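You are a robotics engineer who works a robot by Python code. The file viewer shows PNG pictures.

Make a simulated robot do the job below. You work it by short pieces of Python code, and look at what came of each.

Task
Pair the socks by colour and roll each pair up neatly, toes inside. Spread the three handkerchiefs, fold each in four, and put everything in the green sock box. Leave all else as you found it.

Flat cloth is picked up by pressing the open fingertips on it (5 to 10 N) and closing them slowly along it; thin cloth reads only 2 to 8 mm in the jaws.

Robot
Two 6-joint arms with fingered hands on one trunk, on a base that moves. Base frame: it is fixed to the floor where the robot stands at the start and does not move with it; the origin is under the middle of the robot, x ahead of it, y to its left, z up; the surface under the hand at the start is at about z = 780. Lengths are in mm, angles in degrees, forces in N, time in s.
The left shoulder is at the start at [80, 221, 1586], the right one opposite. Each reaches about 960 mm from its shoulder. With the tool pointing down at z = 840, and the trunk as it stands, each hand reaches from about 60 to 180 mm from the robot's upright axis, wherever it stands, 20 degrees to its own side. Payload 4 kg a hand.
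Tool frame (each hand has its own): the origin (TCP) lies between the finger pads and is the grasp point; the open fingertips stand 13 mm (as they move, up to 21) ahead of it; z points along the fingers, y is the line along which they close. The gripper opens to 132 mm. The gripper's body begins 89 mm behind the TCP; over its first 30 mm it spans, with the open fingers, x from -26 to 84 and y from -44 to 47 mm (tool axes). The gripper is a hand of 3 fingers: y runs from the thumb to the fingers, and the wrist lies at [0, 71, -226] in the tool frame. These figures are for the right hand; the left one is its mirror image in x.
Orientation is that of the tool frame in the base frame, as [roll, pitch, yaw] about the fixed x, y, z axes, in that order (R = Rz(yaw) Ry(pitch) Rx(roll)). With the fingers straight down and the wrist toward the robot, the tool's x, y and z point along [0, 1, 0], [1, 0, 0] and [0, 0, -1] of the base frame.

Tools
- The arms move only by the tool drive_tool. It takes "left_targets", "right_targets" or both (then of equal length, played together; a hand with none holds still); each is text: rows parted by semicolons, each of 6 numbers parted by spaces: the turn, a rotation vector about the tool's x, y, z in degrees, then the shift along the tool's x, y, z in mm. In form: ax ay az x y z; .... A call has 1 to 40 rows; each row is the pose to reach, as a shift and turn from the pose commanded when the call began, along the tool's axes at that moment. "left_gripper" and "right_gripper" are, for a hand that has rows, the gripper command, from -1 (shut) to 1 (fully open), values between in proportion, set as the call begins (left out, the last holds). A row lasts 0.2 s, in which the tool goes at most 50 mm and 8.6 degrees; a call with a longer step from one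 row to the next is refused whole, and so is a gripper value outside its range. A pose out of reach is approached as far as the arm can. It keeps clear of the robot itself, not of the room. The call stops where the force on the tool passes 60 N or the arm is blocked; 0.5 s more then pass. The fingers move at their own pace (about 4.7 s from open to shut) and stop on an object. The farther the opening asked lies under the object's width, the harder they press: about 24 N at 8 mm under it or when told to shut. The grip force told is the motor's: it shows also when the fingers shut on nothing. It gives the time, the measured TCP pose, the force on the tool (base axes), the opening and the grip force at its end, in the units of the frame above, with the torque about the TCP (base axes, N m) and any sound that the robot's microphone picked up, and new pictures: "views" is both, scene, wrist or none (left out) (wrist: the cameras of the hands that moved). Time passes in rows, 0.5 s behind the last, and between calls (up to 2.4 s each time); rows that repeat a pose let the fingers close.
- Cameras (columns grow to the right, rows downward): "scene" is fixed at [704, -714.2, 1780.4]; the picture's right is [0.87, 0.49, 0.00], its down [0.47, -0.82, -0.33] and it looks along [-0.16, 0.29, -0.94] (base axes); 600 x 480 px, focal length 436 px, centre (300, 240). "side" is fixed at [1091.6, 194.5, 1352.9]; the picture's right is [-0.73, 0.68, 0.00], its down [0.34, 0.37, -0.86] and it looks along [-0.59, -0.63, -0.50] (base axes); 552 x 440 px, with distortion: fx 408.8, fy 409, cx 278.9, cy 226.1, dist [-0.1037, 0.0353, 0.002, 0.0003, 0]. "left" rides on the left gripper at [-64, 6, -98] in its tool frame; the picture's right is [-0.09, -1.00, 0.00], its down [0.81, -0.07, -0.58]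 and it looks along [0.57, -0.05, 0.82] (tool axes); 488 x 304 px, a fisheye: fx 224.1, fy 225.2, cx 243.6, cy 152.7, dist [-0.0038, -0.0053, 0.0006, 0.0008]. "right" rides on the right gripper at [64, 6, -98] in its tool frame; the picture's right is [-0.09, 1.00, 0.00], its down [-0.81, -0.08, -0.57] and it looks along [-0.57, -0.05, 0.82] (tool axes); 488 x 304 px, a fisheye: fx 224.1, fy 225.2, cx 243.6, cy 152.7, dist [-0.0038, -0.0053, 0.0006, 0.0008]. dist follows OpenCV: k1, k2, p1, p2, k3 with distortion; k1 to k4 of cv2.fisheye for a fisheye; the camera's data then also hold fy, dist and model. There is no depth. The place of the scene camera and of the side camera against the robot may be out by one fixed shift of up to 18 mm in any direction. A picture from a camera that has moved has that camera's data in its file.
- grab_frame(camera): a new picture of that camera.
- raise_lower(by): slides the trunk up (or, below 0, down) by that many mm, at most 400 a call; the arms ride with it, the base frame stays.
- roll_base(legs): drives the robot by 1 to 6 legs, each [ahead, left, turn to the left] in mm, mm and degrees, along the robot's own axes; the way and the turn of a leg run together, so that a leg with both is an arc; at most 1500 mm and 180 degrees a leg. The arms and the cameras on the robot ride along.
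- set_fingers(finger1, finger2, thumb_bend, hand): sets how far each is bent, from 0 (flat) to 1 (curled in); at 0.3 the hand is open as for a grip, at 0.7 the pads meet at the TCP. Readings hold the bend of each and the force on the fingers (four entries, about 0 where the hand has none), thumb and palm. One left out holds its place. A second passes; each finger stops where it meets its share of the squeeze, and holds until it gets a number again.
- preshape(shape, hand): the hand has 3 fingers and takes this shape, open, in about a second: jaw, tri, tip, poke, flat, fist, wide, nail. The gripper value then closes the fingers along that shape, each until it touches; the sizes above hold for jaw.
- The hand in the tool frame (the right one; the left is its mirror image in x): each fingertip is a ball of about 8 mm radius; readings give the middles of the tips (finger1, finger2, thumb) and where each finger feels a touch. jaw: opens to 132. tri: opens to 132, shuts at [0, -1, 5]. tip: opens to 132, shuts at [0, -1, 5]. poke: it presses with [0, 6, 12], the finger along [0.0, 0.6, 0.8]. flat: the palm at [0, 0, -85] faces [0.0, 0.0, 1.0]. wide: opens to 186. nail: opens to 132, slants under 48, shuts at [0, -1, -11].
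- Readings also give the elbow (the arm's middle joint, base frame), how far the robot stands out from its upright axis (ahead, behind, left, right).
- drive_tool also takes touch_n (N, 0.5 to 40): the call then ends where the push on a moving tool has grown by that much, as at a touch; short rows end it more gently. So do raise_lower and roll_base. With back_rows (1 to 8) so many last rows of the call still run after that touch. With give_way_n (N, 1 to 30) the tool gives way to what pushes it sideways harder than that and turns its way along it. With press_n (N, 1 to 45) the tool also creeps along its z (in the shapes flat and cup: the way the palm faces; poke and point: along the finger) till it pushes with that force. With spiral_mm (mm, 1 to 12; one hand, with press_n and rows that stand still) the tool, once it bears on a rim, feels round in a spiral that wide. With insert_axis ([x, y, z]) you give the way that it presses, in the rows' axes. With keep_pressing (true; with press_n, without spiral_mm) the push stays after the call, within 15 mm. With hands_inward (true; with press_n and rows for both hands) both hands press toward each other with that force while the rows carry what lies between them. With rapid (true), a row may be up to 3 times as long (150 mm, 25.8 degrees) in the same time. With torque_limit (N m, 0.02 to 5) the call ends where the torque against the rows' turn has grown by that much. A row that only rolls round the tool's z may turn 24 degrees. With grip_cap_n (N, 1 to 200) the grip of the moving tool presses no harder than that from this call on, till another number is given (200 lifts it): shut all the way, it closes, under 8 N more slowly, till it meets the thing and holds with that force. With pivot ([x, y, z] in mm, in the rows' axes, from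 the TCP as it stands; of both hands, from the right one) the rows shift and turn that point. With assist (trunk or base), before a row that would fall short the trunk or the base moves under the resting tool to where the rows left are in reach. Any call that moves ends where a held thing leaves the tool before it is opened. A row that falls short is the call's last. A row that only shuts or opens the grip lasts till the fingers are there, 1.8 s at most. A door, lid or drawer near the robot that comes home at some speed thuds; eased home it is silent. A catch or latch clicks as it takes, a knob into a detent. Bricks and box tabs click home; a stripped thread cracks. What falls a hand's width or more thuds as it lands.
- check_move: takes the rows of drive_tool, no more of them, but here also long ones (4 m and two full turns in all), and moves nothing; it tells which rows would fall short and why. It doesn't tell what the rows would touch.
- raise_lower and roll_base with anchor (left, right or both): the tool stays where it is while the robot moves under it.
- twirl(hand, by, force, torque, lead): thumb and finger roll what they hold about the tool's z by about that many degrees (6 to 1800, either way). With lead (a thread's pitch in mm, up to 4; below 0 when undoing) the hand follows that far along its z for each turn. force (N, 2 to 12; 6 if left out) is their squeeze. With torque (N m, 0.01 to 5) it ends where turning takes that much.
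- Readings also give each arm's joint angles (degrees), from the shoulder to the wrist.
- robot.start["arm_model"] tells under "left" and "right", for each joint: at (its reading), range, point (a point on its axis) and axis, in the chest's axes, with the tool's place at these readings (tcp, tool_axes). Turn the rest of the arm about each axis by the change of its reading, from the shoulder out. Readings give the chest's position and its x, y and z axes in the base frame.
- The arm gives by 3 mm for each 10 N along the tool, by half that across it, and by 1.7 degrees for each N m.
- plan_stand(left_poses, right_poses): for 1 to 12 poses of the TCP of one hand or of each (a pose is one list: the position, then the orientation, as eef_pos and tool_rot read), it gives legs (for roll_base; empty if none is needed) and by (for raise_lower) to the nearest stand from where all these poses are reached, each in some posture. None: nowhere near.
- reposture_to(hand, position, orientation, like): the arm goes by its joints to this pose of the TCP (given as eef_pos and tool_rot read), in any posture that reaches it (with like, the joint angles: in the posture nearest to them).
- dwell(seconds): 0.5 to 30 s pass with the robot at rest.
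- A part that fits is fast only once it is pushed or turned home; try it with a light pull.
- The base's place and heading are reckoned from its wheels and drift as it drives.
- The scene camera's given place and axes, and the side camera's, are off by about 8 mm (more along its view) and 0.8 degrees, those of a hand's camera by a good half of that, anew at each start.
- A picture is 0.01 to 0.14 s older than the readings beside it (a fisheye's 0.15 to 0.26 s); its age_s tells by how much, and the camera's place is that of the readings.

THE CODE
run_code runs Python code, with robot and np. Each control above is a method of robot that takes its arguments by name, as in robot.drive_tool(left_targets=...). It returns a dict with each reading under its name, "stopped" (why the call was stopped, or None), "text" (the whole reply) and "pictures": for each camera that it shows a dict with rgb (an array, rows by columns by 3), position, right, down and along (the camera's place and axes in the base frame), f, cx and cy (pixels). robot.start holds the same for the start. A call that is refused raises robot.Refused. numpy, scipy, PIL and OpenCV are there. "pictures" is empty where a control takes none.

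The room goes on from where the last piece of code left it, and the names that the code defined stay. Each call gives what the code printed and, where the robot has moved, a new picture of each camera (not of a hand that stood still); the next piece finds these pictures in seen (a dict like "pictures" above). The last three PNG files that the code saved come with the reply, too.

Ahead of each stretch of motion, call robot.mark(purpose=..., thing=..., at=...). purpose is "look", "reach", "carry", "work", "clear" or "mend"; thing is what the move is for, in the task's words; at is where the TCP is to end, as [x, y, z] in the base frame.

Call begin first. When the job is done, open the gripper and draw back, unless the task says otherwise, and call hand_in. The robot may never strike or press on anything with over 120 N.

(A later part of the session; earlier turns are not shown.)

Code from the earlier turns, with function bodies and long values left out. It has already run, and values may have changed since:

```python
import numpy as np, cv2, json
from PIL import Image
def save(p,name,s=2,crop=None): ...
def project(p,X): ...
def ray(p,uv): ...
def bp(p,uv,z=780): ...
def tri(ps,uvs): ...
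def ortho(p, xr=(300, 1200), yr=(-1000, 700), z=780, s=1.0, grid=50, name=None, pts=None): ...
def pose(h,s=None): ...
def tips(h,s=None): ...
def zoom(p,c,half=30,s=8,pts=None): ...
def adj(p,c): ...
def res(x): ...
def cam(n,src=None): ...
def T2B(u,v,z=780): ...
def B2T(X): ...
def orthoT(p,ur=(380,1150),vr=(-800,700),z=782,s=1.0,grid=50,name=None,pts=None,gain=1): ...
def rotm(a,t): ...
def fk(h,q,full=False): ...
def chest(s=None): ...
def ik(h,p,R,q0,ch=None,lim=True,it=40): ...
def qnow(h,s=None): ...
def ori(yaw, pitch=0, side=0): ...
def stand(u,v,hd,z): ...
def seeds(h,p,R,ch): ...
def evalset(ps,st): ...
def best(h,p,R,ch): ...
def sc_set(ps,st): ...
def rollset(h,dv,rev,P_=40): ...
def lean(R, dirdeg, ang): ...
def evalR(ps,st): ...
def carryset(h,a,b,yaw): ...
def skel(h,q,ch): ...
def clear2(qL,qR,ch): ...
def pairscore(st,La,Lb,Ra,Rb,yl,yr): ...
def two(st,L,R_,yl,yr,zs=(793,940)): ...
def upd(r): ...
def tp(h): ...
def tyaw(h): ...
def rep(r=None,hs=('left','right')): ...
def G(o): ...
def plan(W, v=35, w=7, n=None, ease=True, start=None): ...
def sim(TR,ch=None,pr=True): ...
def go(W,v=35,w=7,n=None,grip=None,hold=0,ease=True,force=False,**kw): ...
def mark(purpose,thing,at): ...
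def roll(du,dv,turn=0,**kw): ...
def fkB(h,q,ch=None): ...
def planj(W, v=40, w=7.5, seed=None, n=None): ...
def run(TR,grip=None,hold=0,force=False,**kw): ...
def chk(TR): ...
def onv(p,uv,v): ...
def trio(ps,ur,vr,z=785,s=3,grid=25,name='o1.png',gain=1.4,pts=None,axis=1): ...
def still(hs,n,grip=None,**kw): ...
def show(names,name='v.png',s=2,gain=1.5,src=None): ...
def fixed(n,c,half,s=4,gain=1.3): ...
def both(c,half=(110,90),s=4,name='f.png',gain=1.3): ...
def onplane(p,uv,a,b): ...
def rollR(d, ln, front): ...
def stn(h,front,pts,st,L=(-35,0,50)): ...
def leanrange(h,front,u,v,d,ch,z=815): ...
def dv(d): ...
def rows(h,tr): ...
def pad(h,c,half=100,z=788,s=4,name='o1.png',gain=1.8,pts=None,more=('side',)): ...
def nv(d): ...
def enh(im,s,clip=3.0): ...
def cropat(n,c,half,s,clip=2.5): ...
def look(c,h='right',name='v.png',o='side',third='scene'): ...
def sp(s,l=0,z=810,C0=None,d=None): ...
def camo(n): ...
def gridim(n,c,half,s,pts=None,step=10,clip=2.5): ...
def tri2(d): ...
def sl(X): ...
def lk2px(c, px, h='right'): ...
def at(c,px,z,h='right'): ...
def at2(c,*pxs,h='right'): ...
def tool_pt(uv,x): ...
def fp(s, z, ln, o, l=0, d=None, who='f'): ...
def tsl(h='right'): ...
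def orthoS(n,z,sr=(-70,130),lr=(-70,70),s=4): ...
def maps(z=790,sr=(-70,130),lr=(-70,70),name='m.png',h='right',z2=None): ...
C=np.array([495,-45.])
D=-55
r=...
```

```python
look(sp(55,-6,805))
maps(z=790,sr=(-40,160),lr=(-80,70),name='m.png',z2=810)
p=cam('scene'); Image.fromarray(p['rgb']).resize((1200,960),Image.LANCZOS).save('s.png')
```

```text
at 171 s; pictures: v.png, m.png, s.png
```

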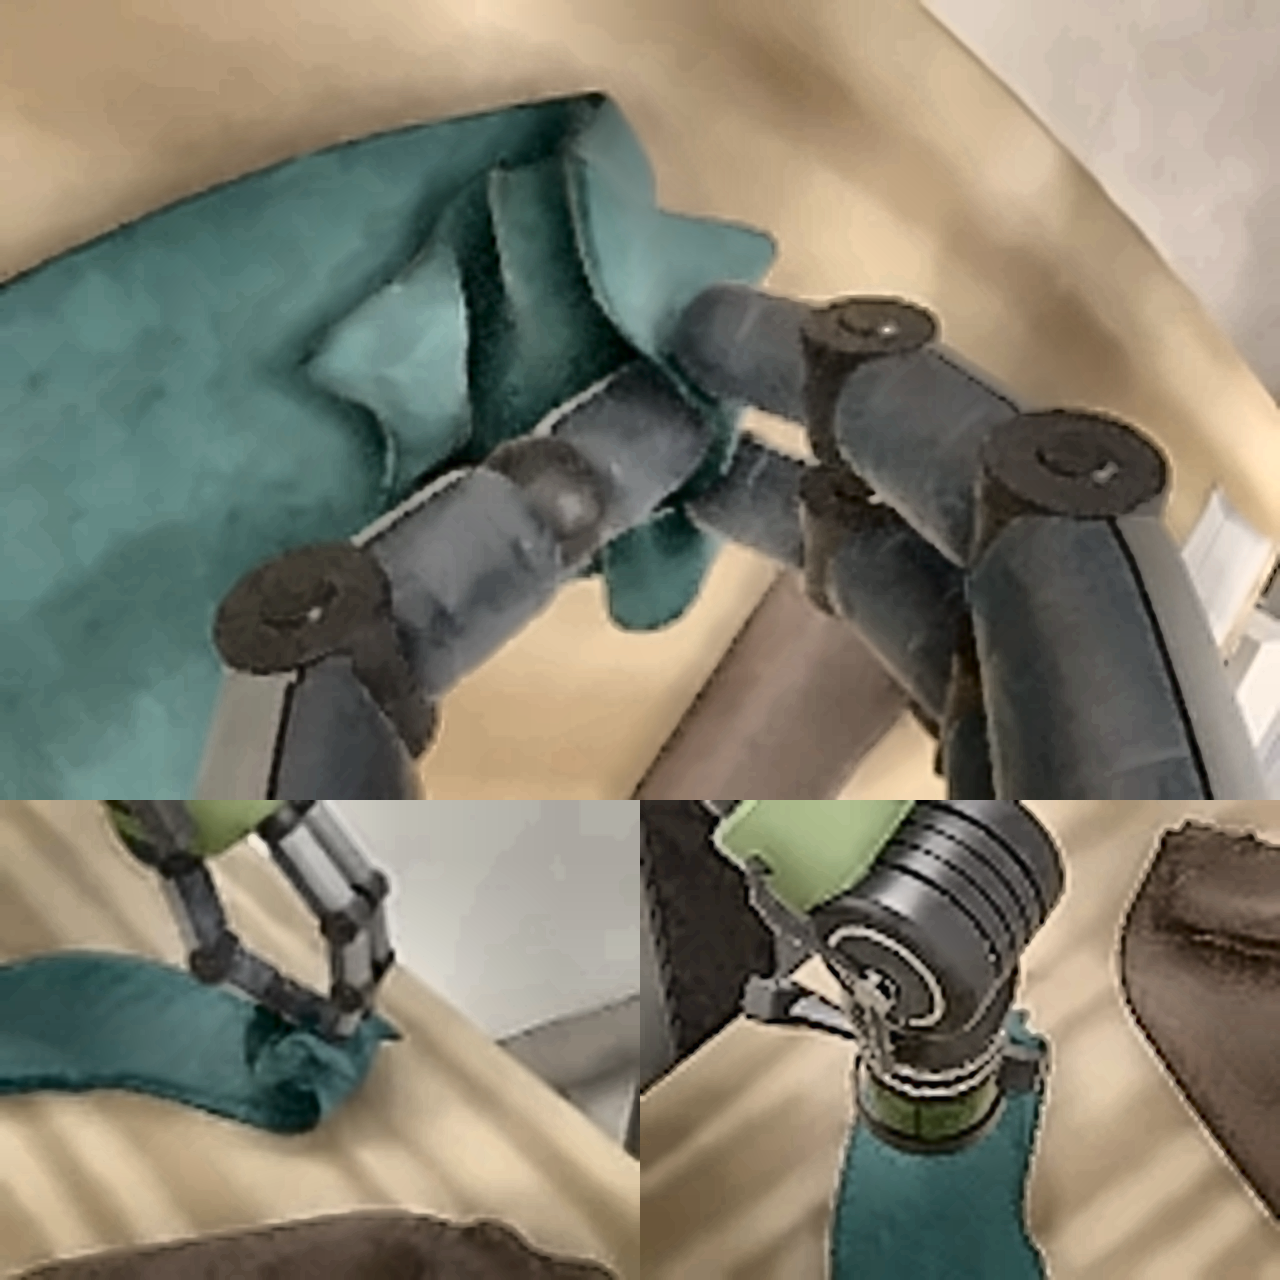

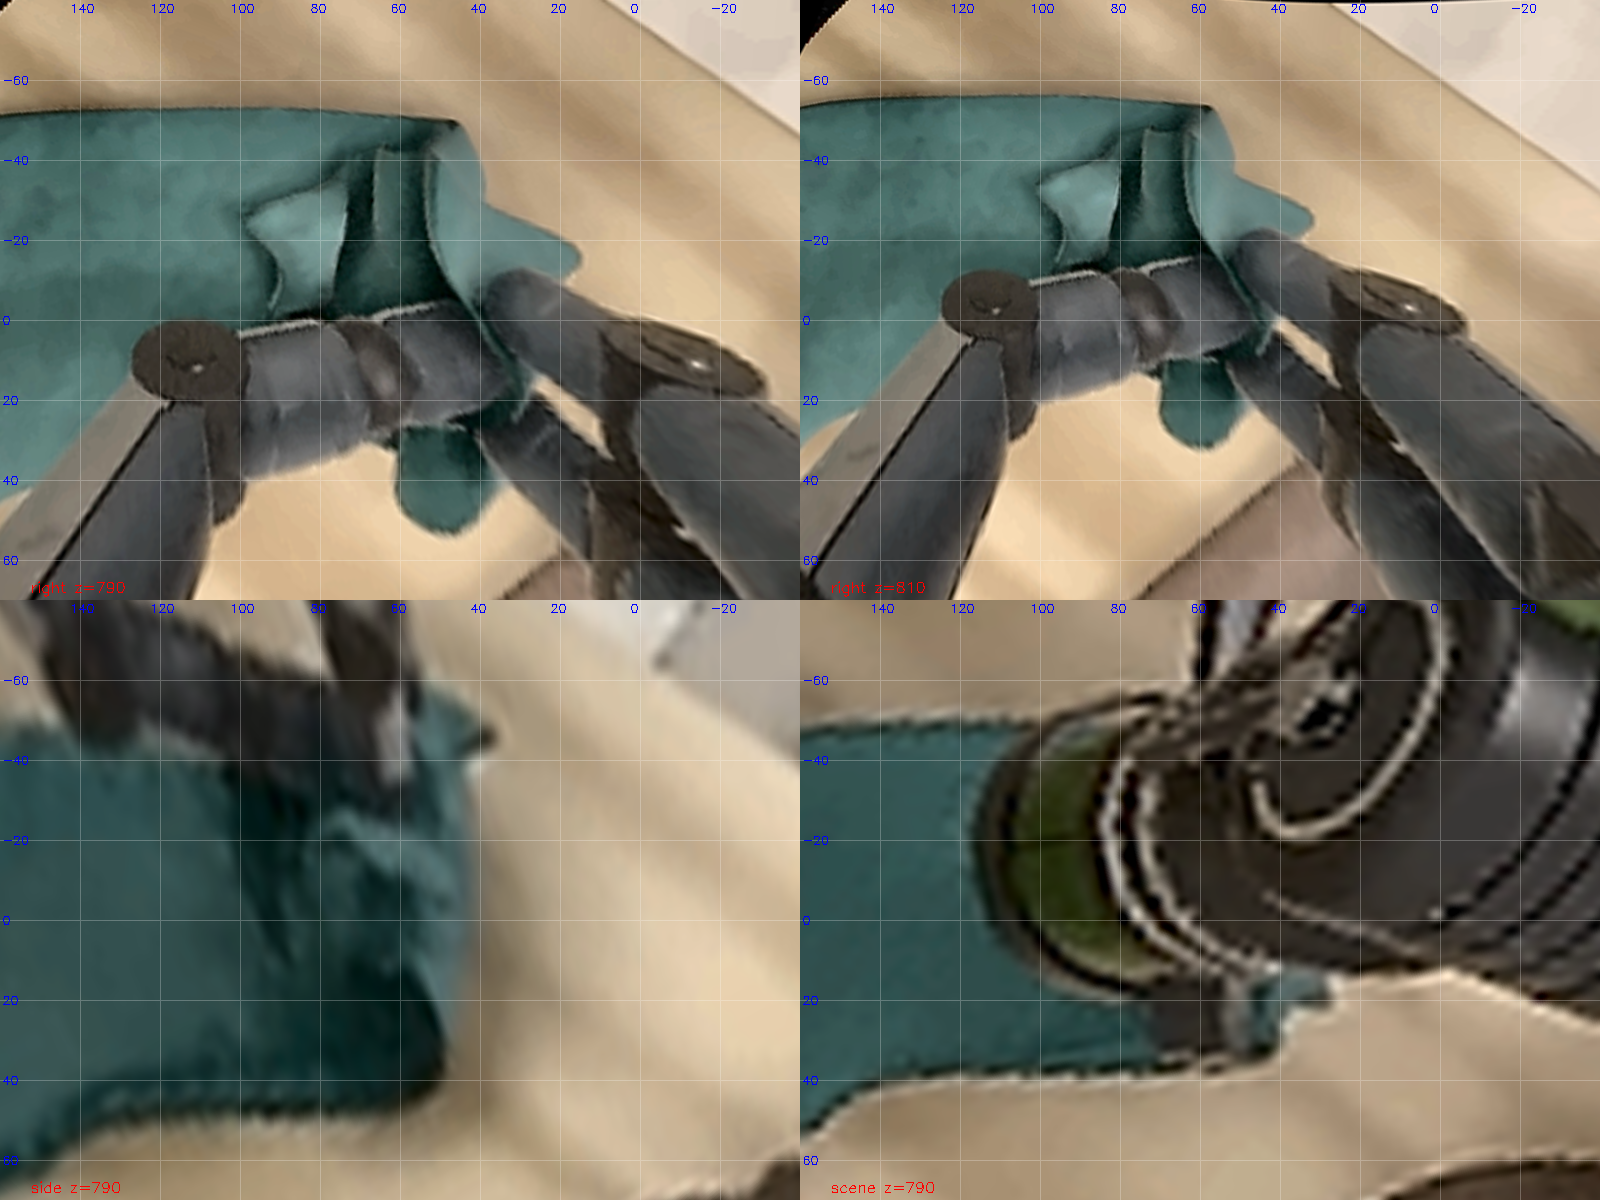

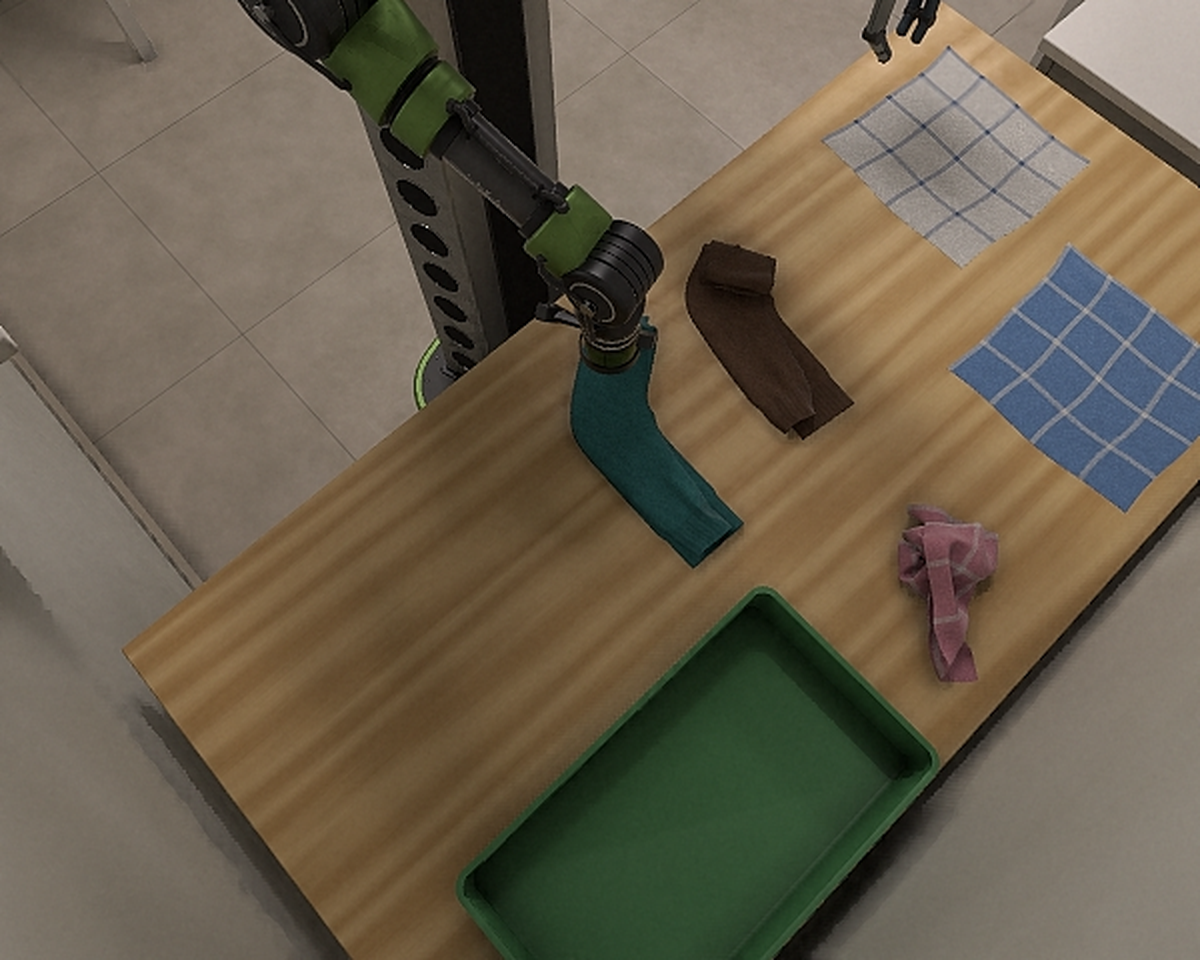

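```python
mark('work','teal socks',sp(100,-6,815))
W={'right':[fp(56,819,36,0,-6)]}
r=run(plan(W,n=2),hold=0); 
W={'right':[fp(58,817,26,6,-6),fp(65,813,10,16,-6),fp(74,807,-4,26,-6),fp(84,804,-14,28,-6)]}
r=run(plan(W,n=10),grip={'right':28}); rep(r,['right']); print(tsl())
look(sp(70,-6,800))
maps(z=790,sr=(-20,180),lr=(-80,70),name='m.png',z2=805)
```

```text
sim right 2 rows, err 0.1 margins [103.  39.  57. 160.  53.  62.] end [   4.  -27.   89.   -4.  -61. -110.]
arm clearance 401
sim right 10 rows, err 0.0 margins [ 52.  37.  55. 123.  19.  65.] end [-55. -21.  81. -41. -96. -44.]
arm clearance 359
  > right joints allow a turn about the tool's z of: [230.0, -90.0]
right T [ 550.3 -133.2  814.9] yaw 125 z [ 0.14 -0.2  -0.97] F [0.2 0.8 0.8] open 28.1 grip 0.0 tips [[12.8, 22.3, 5.4], [-12.0, 22.0, 6.1], [0.2, -23.2, 3.5]] ff [0.0, 0.0, 0.0, 0.1, 0.0, 0.0] q [-56. -21.  81. -41. -97. -44.]
t 175.0 chest [ 287.   -8. 1586.] [273.5, -92.2, 0.3]
[array([ 83.7, -18.1, 804.1]), array([ 84.1,   6.7, 803.5]), array([127.3,  -5.4, 817.3])]
at 178 s; pictures: scene, right, side, v.png, m.png
```

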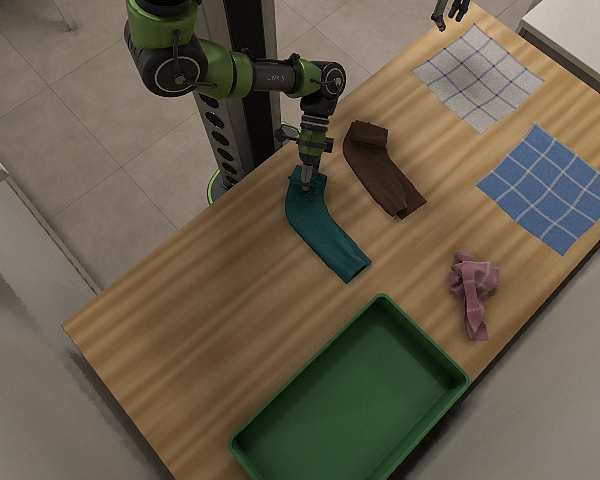

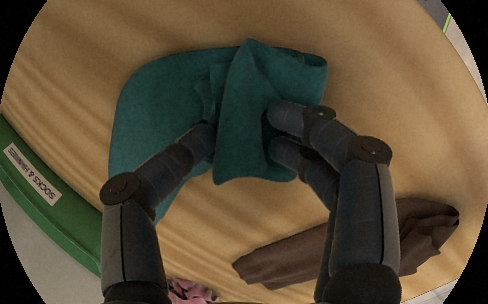

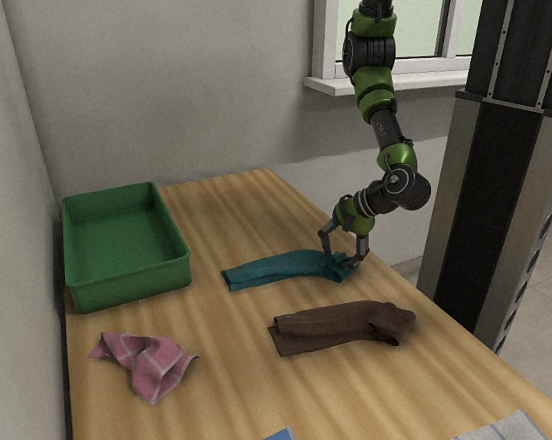

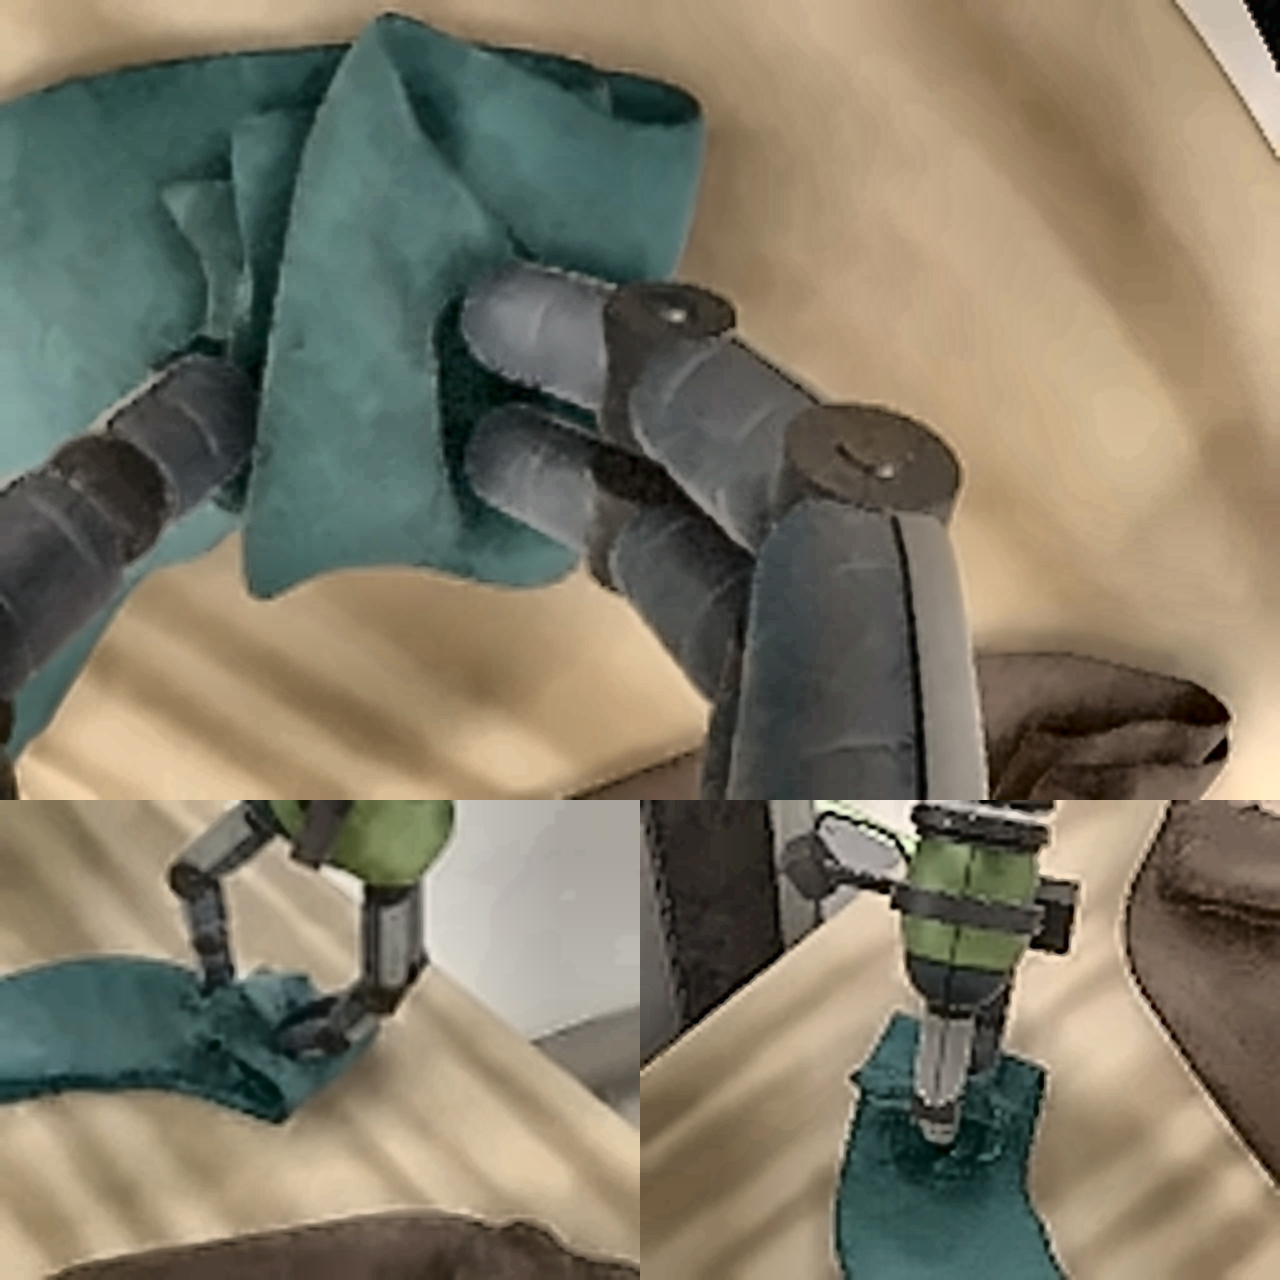

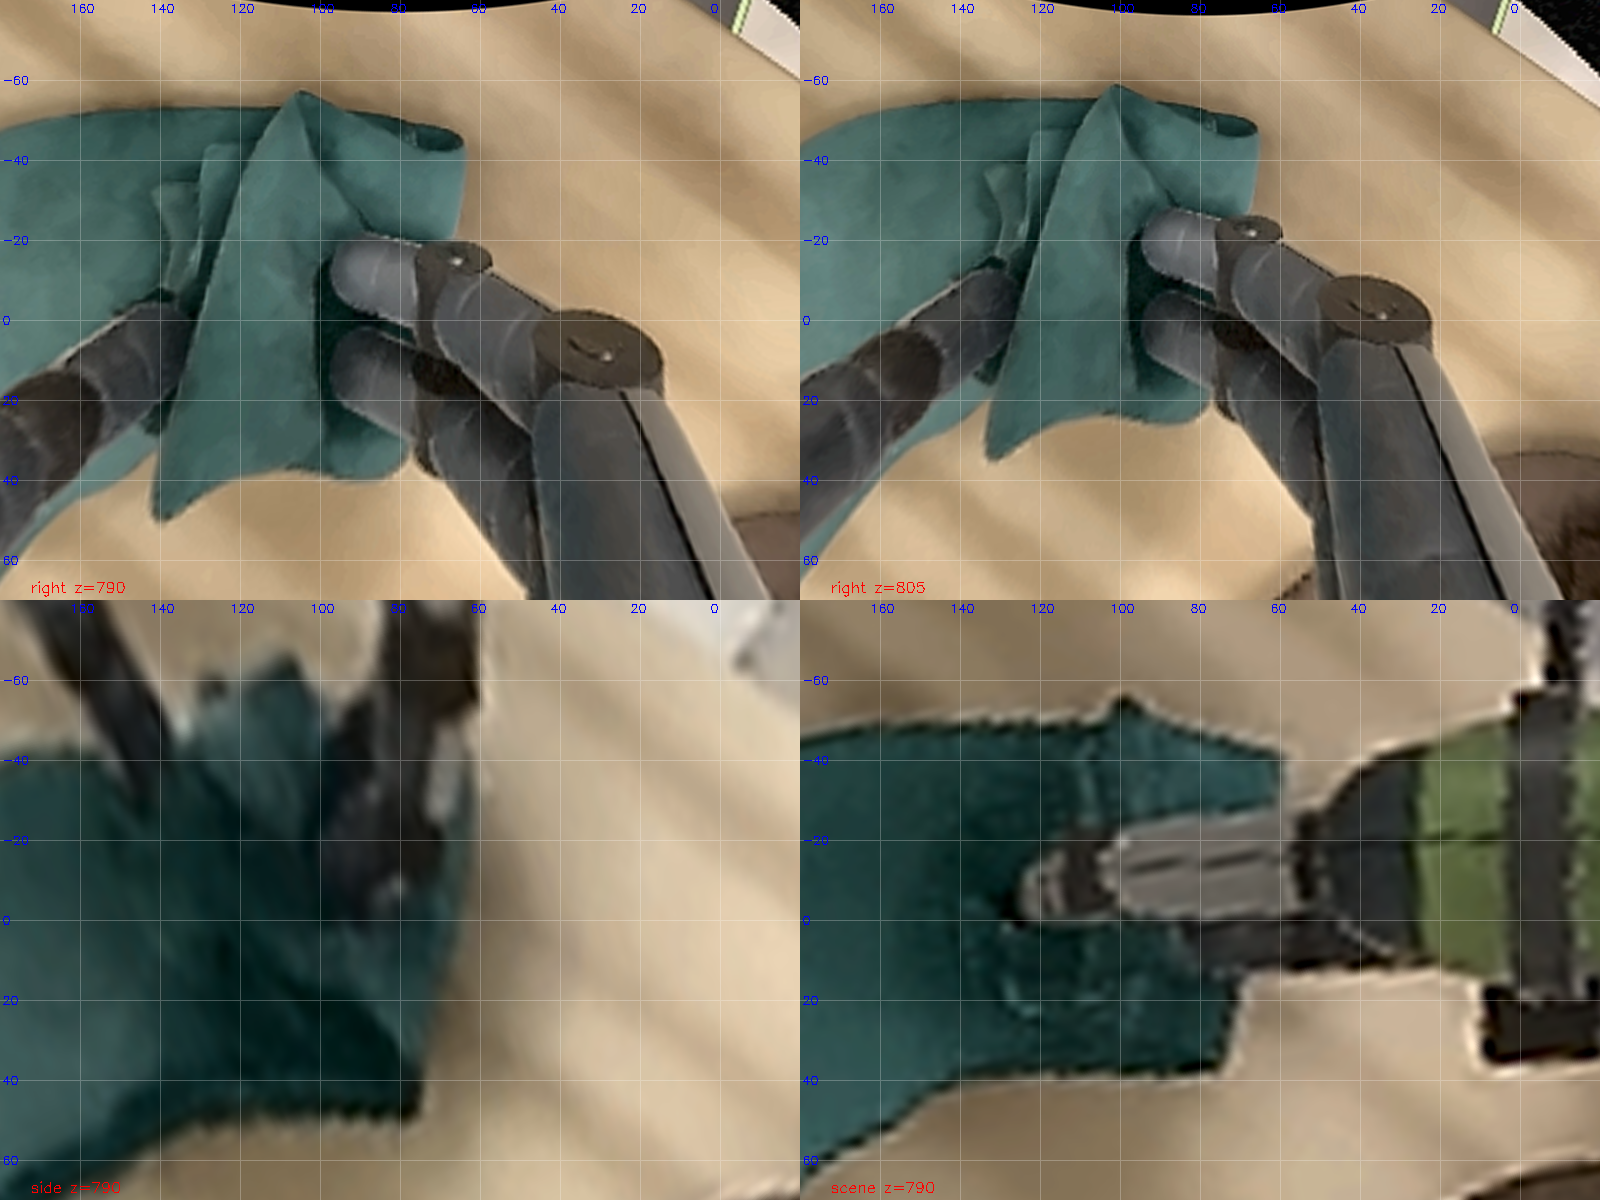

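```python
mark('reach','teal socks',sp(75,-6,835))
W={'right':[fp(81,820,-14,30,-6),fp(70,830,-14,32,-6),fp(55,828,-14,32,-6,d=D)]}
r=run(plan(W,n=5),grip={'right':32}); rep(r,['right']); print(tsl())
look(sp(95,-6,800))
maps(z=790,sr=(10,210),lr=(-80,70),name='m.png',z2=808)
```

```text
sim right 5 rows, err 0.2 margins [ 45.  43.  60. 123.  11. 126.] end [ -62.  -21.   86.  -37. -104.  -43.]
arm clearance 324
  > right joints allow a turn about the tool's z of: [230.0, -100.0]
right T [ 534.  -112.2  838.6] yaw 125 z [ 0.13 -0.2  -0.97] F [-0.7  0.3  0.2] open 31.4 grip 0.1 tips [[11.5, 23.0, 4.9], [-12.6, 24.3, 5.8], [-0.2, -25.1, 4.1]] ff [0.1, 0.0, 0.0, 0.0, 0.1, 0.0] q [ -62.  -22.   86.  -37. -104.  -42.]
t 179.4 chest [ 287.   -8. 1586.] [273.5, -92.2, 0.3]
[array([ 56.2, -18. , 828.4]), array([ 55.2,   6.1, 827.1]), array([102.7,  -6.6, 840.6])]
at 179 s; pictures: scene, right, side, v.png, m.png
```

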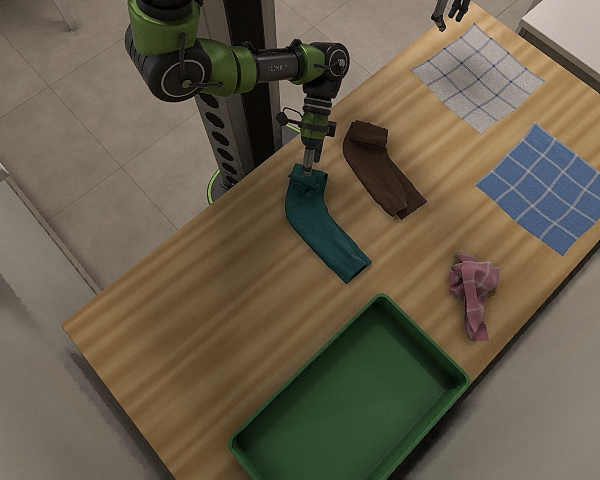

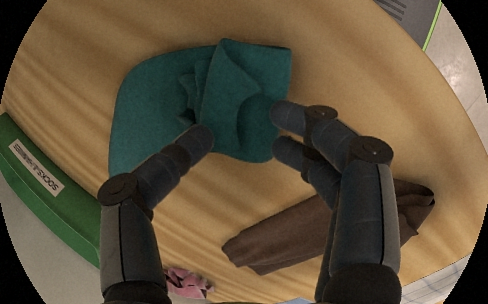

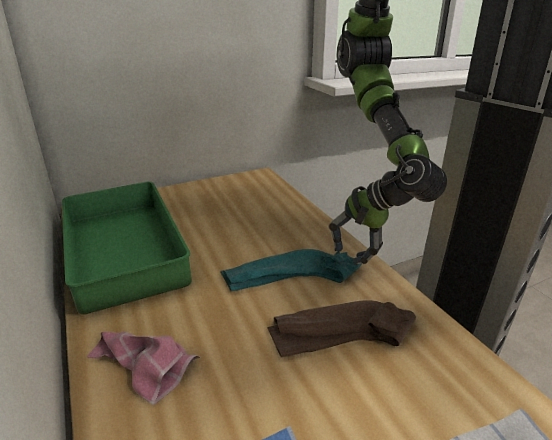

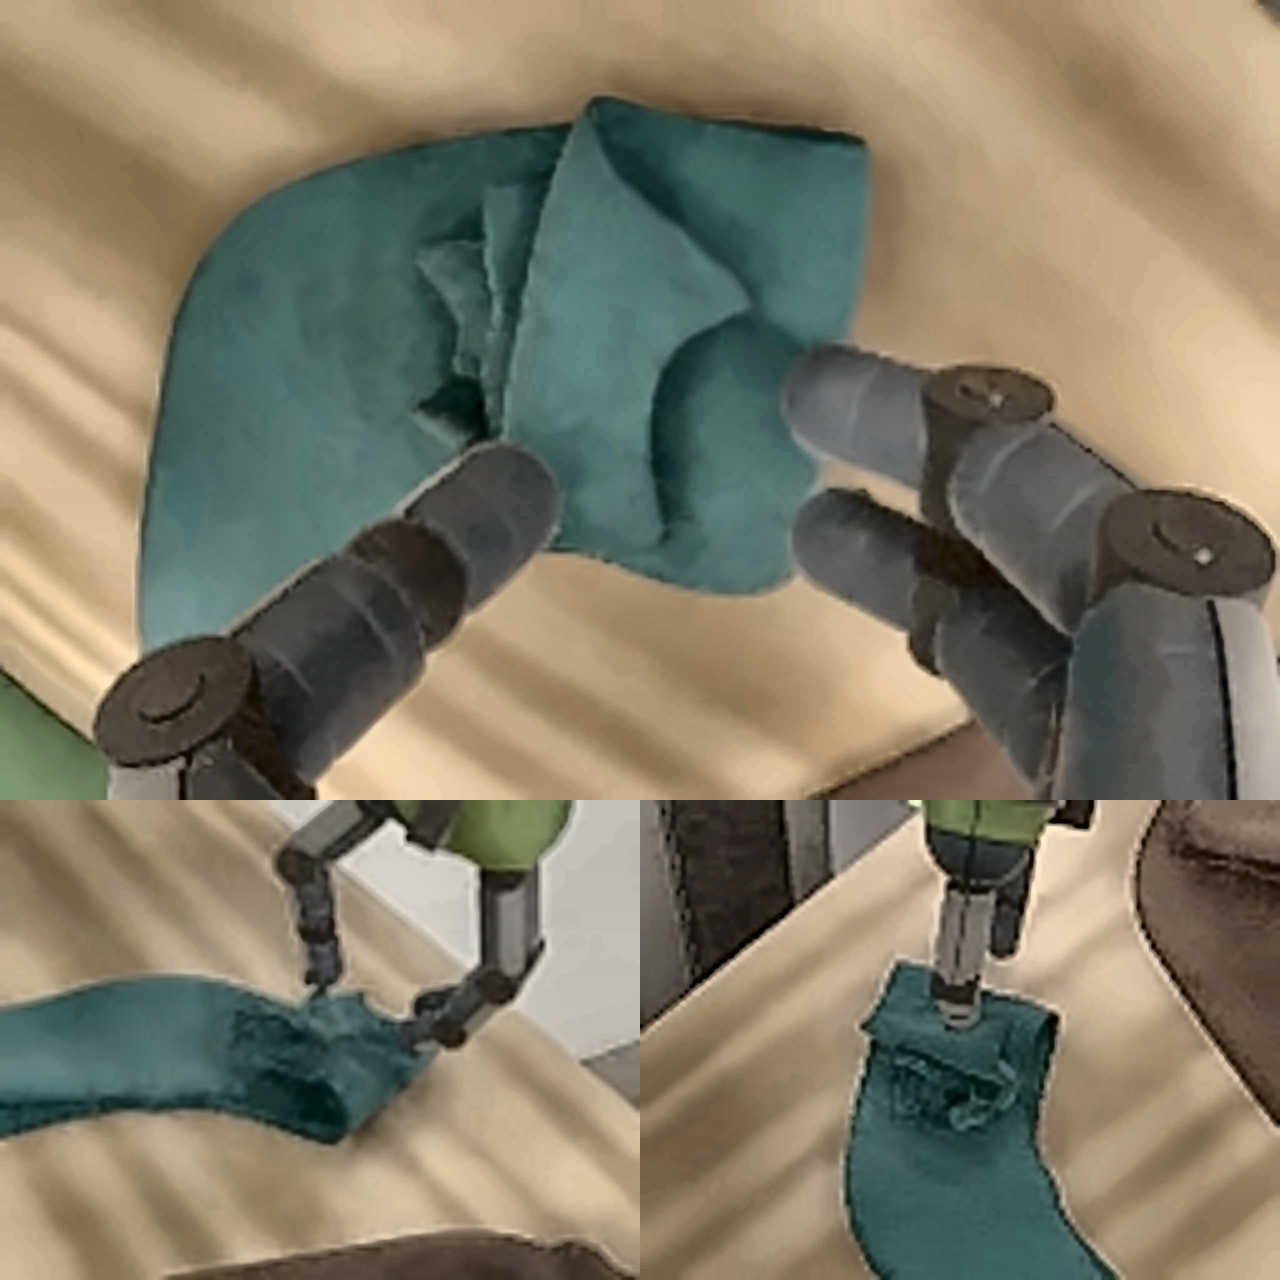

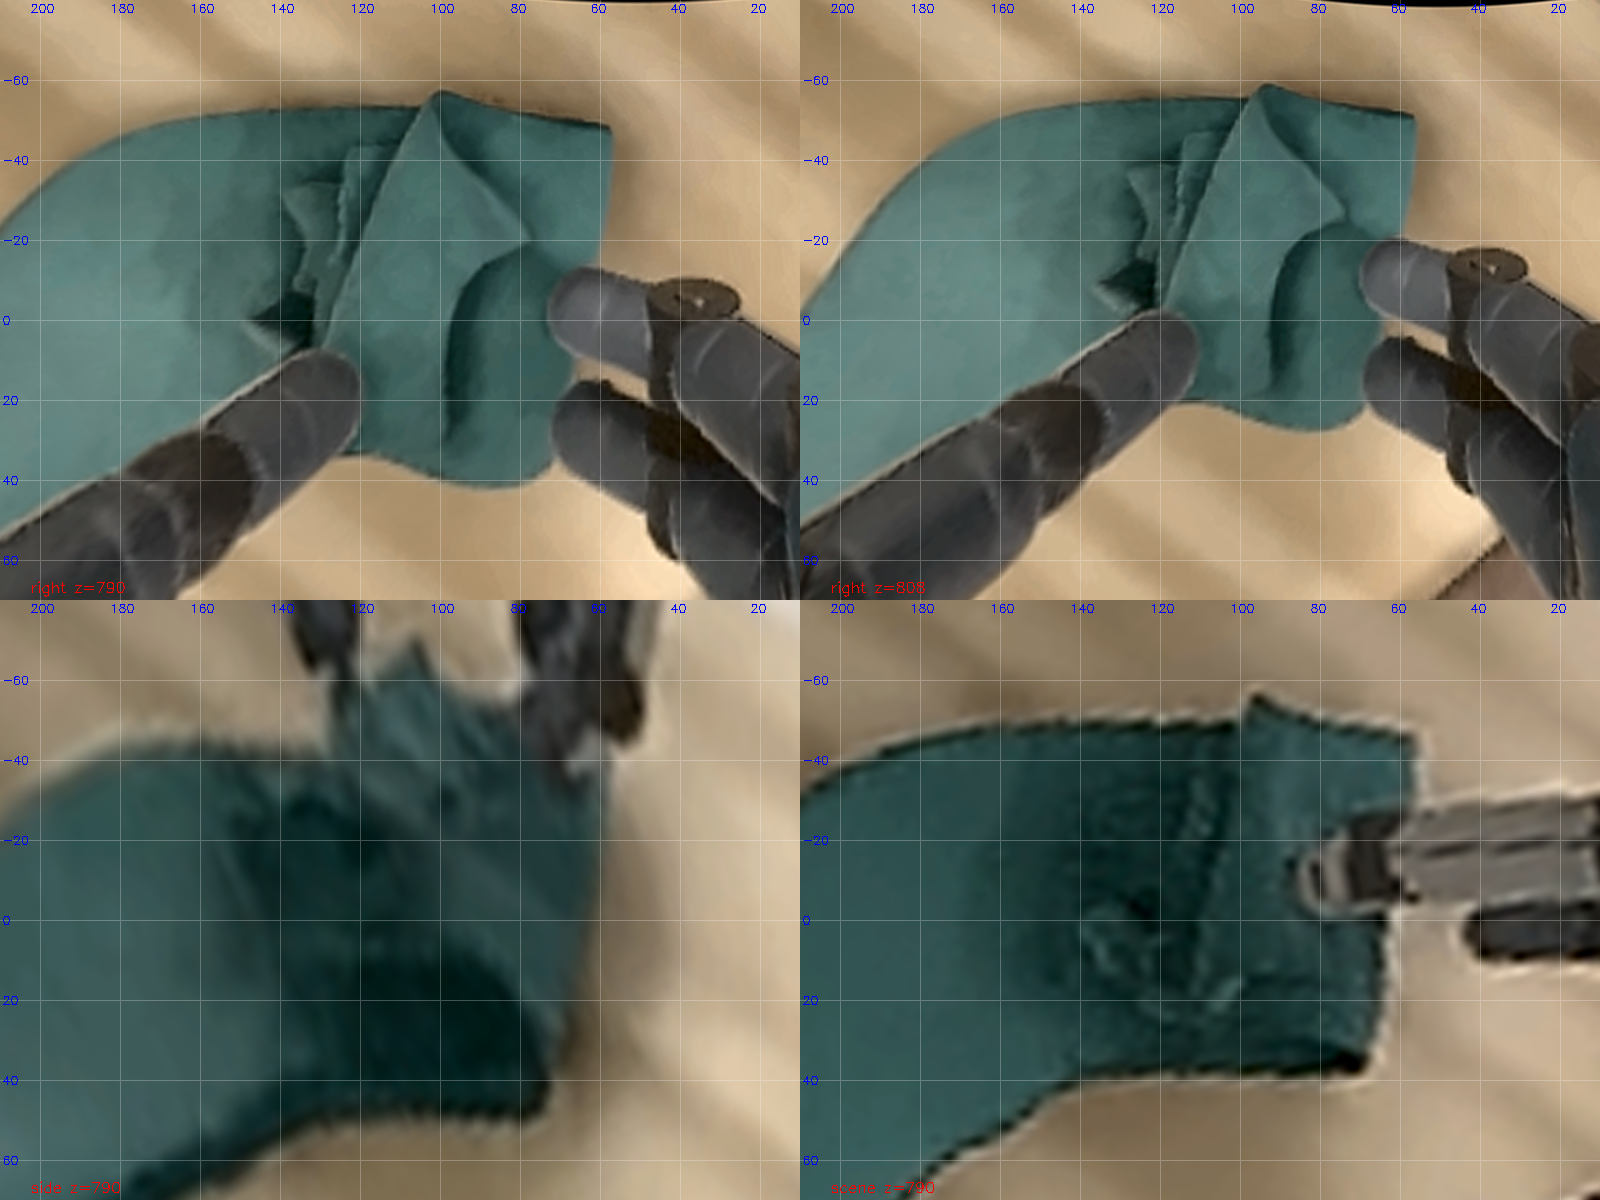

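```python
mark('reach','teal socks',sp(76,-6,800))
W={'right':[fp(52,812,-13,32,-7),fp(51,792,-12,32,-7)]}
r=run(plan(W,n=4)); rep(r,['right']); print(tsl())
r=still(['right'],3,press_n=7); rep(r,['right']); print(tsl())
look(sp(85,-6,800),name='v0.png')
r=still(['right'],7,grip={'right':0},press_n=7); rep(r,['right']); print(tsl())
look(sp(85,-6,800))
```

```text
sim right 4 rows, err 0.3 margins [ 45.  45.  62. 127.  12. 130.] end [-61. -19.  77. -36. -98. -39.]
arm clearance 327
  > right joints allow a turn about the tool's z of: [230.0, -100.0]
right T [ 531.5 -108.9  801.6] yaw 125 z [ 0.12 -0.17 -0.98] F [0.4 0.3 1.4] open 31.4 grip 0.1 tips [[11.5, 23.0, 4.9], [-12.6, 24.3, 5.8], [-0.2, -25.1, 4.1]] ff [0.1, 0.0, 0.1, 0.0, 0.0, 0.1] q [-62. -19.  77. -36. -98. -39.]
t 181.4 chest [ 287.   -9. 1586.] [273.5, -92.2, 0.3]
[array([ 51.8, -18.3, 792. ]), array([ 50.6,   5.8, 790.8]), array([ 98.6,  -6.4, 802.9])]
  > right joints allow a turn about the tool's z of: [230.0, -100.0]
right T [ 531.  -109.7  799.5] yaw 125 z [ 0.12 -0.17 -0.98] F [0.4 0.2 1.9] open 31.4 grip 0.0 tips [[11.5, 23.0, 4.9], [-12.6, 24.3, 5.8], [-0.2, -25.1, 4.1]] ff [0.0, 0.1, 0.0, 0.0, 0.1, 0.0] q [-62. -19.  77. -36. -98. -39.]
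t 182.3 chest [ 287.   -8. 1586.] [273.5, -92.2, 0.3]
[array([ 52.3, -19.2, 789.9]), array([ 51.1,   4.8, 788.7]), array([ 99.1,  -7.3, 800.8])]
  > right joints allow a turn about the tool's z of: [230.0, -100.0]
right T [ 532.3 -111.1  797. ] yaw 125 z [ 0.12 -0.18 -0.98] F [ 0.2 -1.2  7.6] open 5.0 grip 23.6 tips [[11.9, 0.9, 4.5], [-11.9, 0.3, 4.9], [0.6, -17.1, 3.1]] ff [0.0, 0.0, 0.1, 0.0, 0.0, 0.0] q [-62. -18.  76. -36. -97. -39.]
t 186.2 chest [ 287.   -9. 1586.] [273.5, -92.2, 0.3]
[array([ 75.7, -19.3, 792.4]), array([ 76.3,   4.5, 792.1]), array([ 92.9,  -7.9, 797.6])]
at 186 s; pictures: scene, right, side, v0.png, v.png
```

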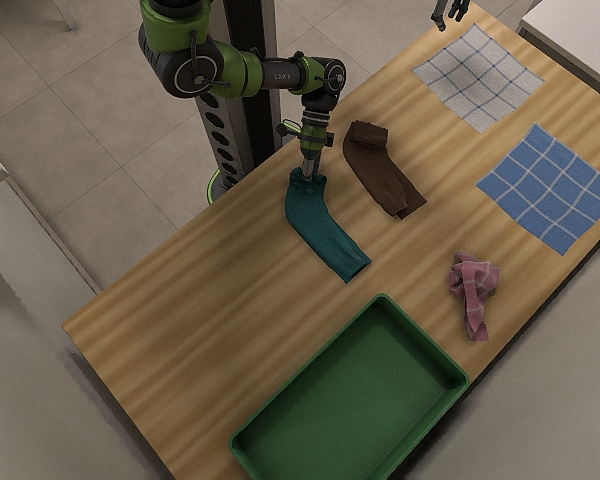

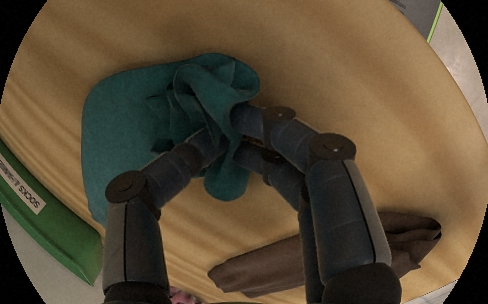

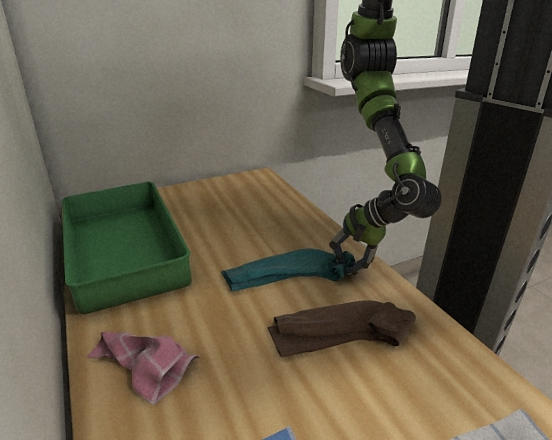

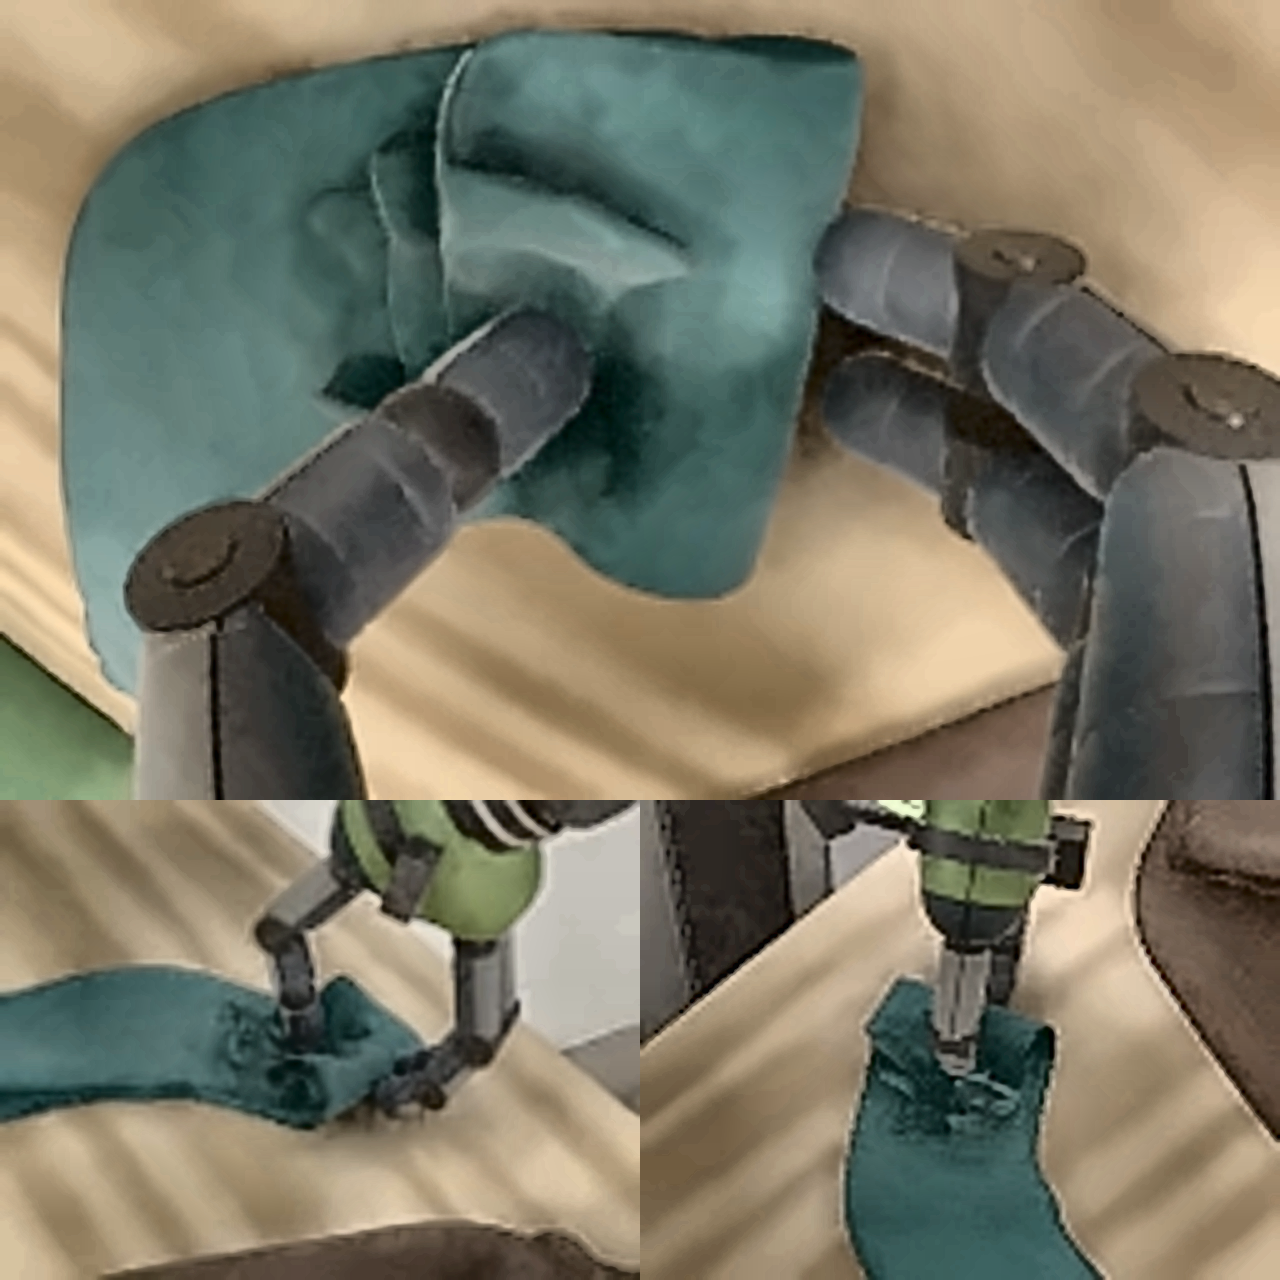

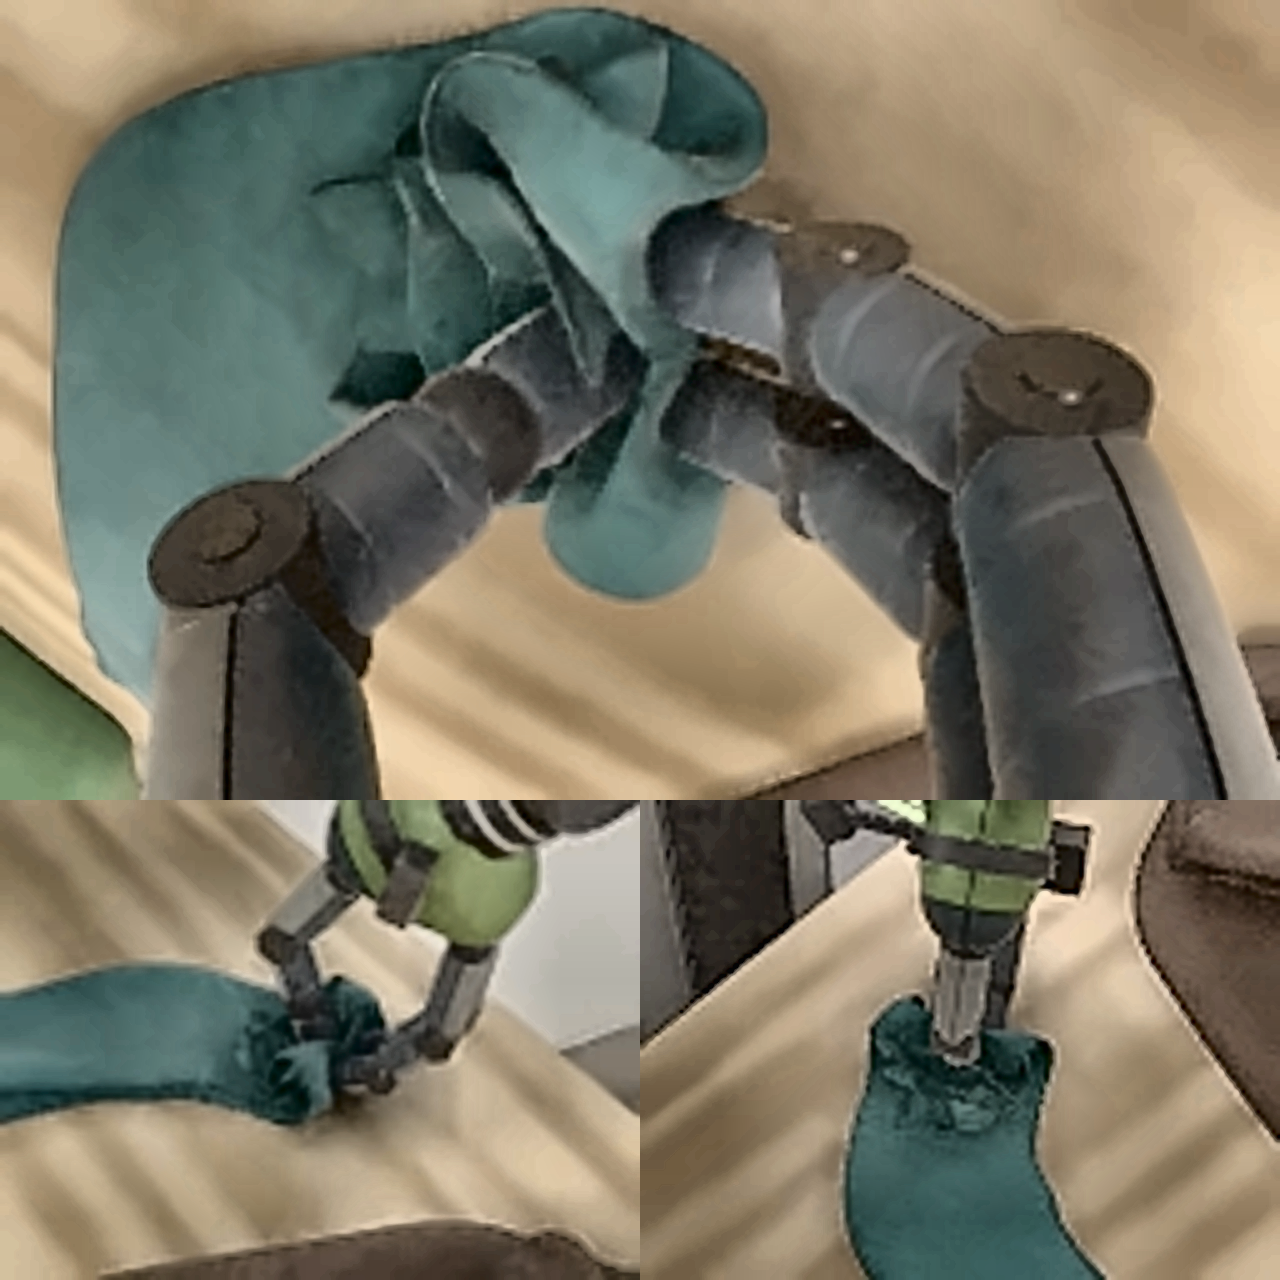

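```python
mark('work','teal socks',sp(125,-5,828))
def pw(s,z,ln,l=-7,dd=0,y=-8):
    # pose with the pinch point (tool y offset y, z 4.5) at (s,l,z)
    R=rollR(D+dd,ln,'thumb'); P=T2B(*sp(s,l,z))-R@np.array([0,y,4.5]); return (B2T(P),R)
print(sl(B2T(pose('right')[0]+pose('right')[1]@np.array([0,-8,4.5]))))
W={'right':[pw(86,812,0),pw(96,827,20,-7,2),pw(112,830,36,-6,5)]}
r=run(plan(W,n=9)); rep(r,['right']); print(tsl())
look(sp(110,-6,805))
maps(z=790,sr=(10,210),lr=(-80,70),name='m.png',z2=812)
```

```text
[ 84.3  -7.3 794.3]
sim right 9 rows, err 0.2 margins [ 49.  36.  50. 128.  20.  44.] end [  16.  -25.   92.   -3.  -65. -128.]
arm clearance 351
  > right joints allow a turn about the tool's z of: [90.0, -10.0]
right T [ 551.4 -137.2  836.5] yaw 130 z [-0.38  0.46 -0.8 ] F [-0.2  0.  -0.8] open 4.6 grip 24.0 tips [[11.9, 0.9, 4.5], [-11.9, 0.3, 4.9], [0.6, -15.5, 1.8]] ff [0.1, 0.1, 0.1, 0.0, 0.0, 0.0] q [  16.  -25.   92.   -3.  -64. -128.]
t 188.8 chest [ 287.   -9. 1586.] [273.6, -92.2, 0.3]
[array([105.5, -18.9, 833.4]), array([103.8,   4.9, 832.7]), array([119.3,  -6.4, 825.9])]
at 189 s; pictures: scene, right, side, v.png, m.png
```

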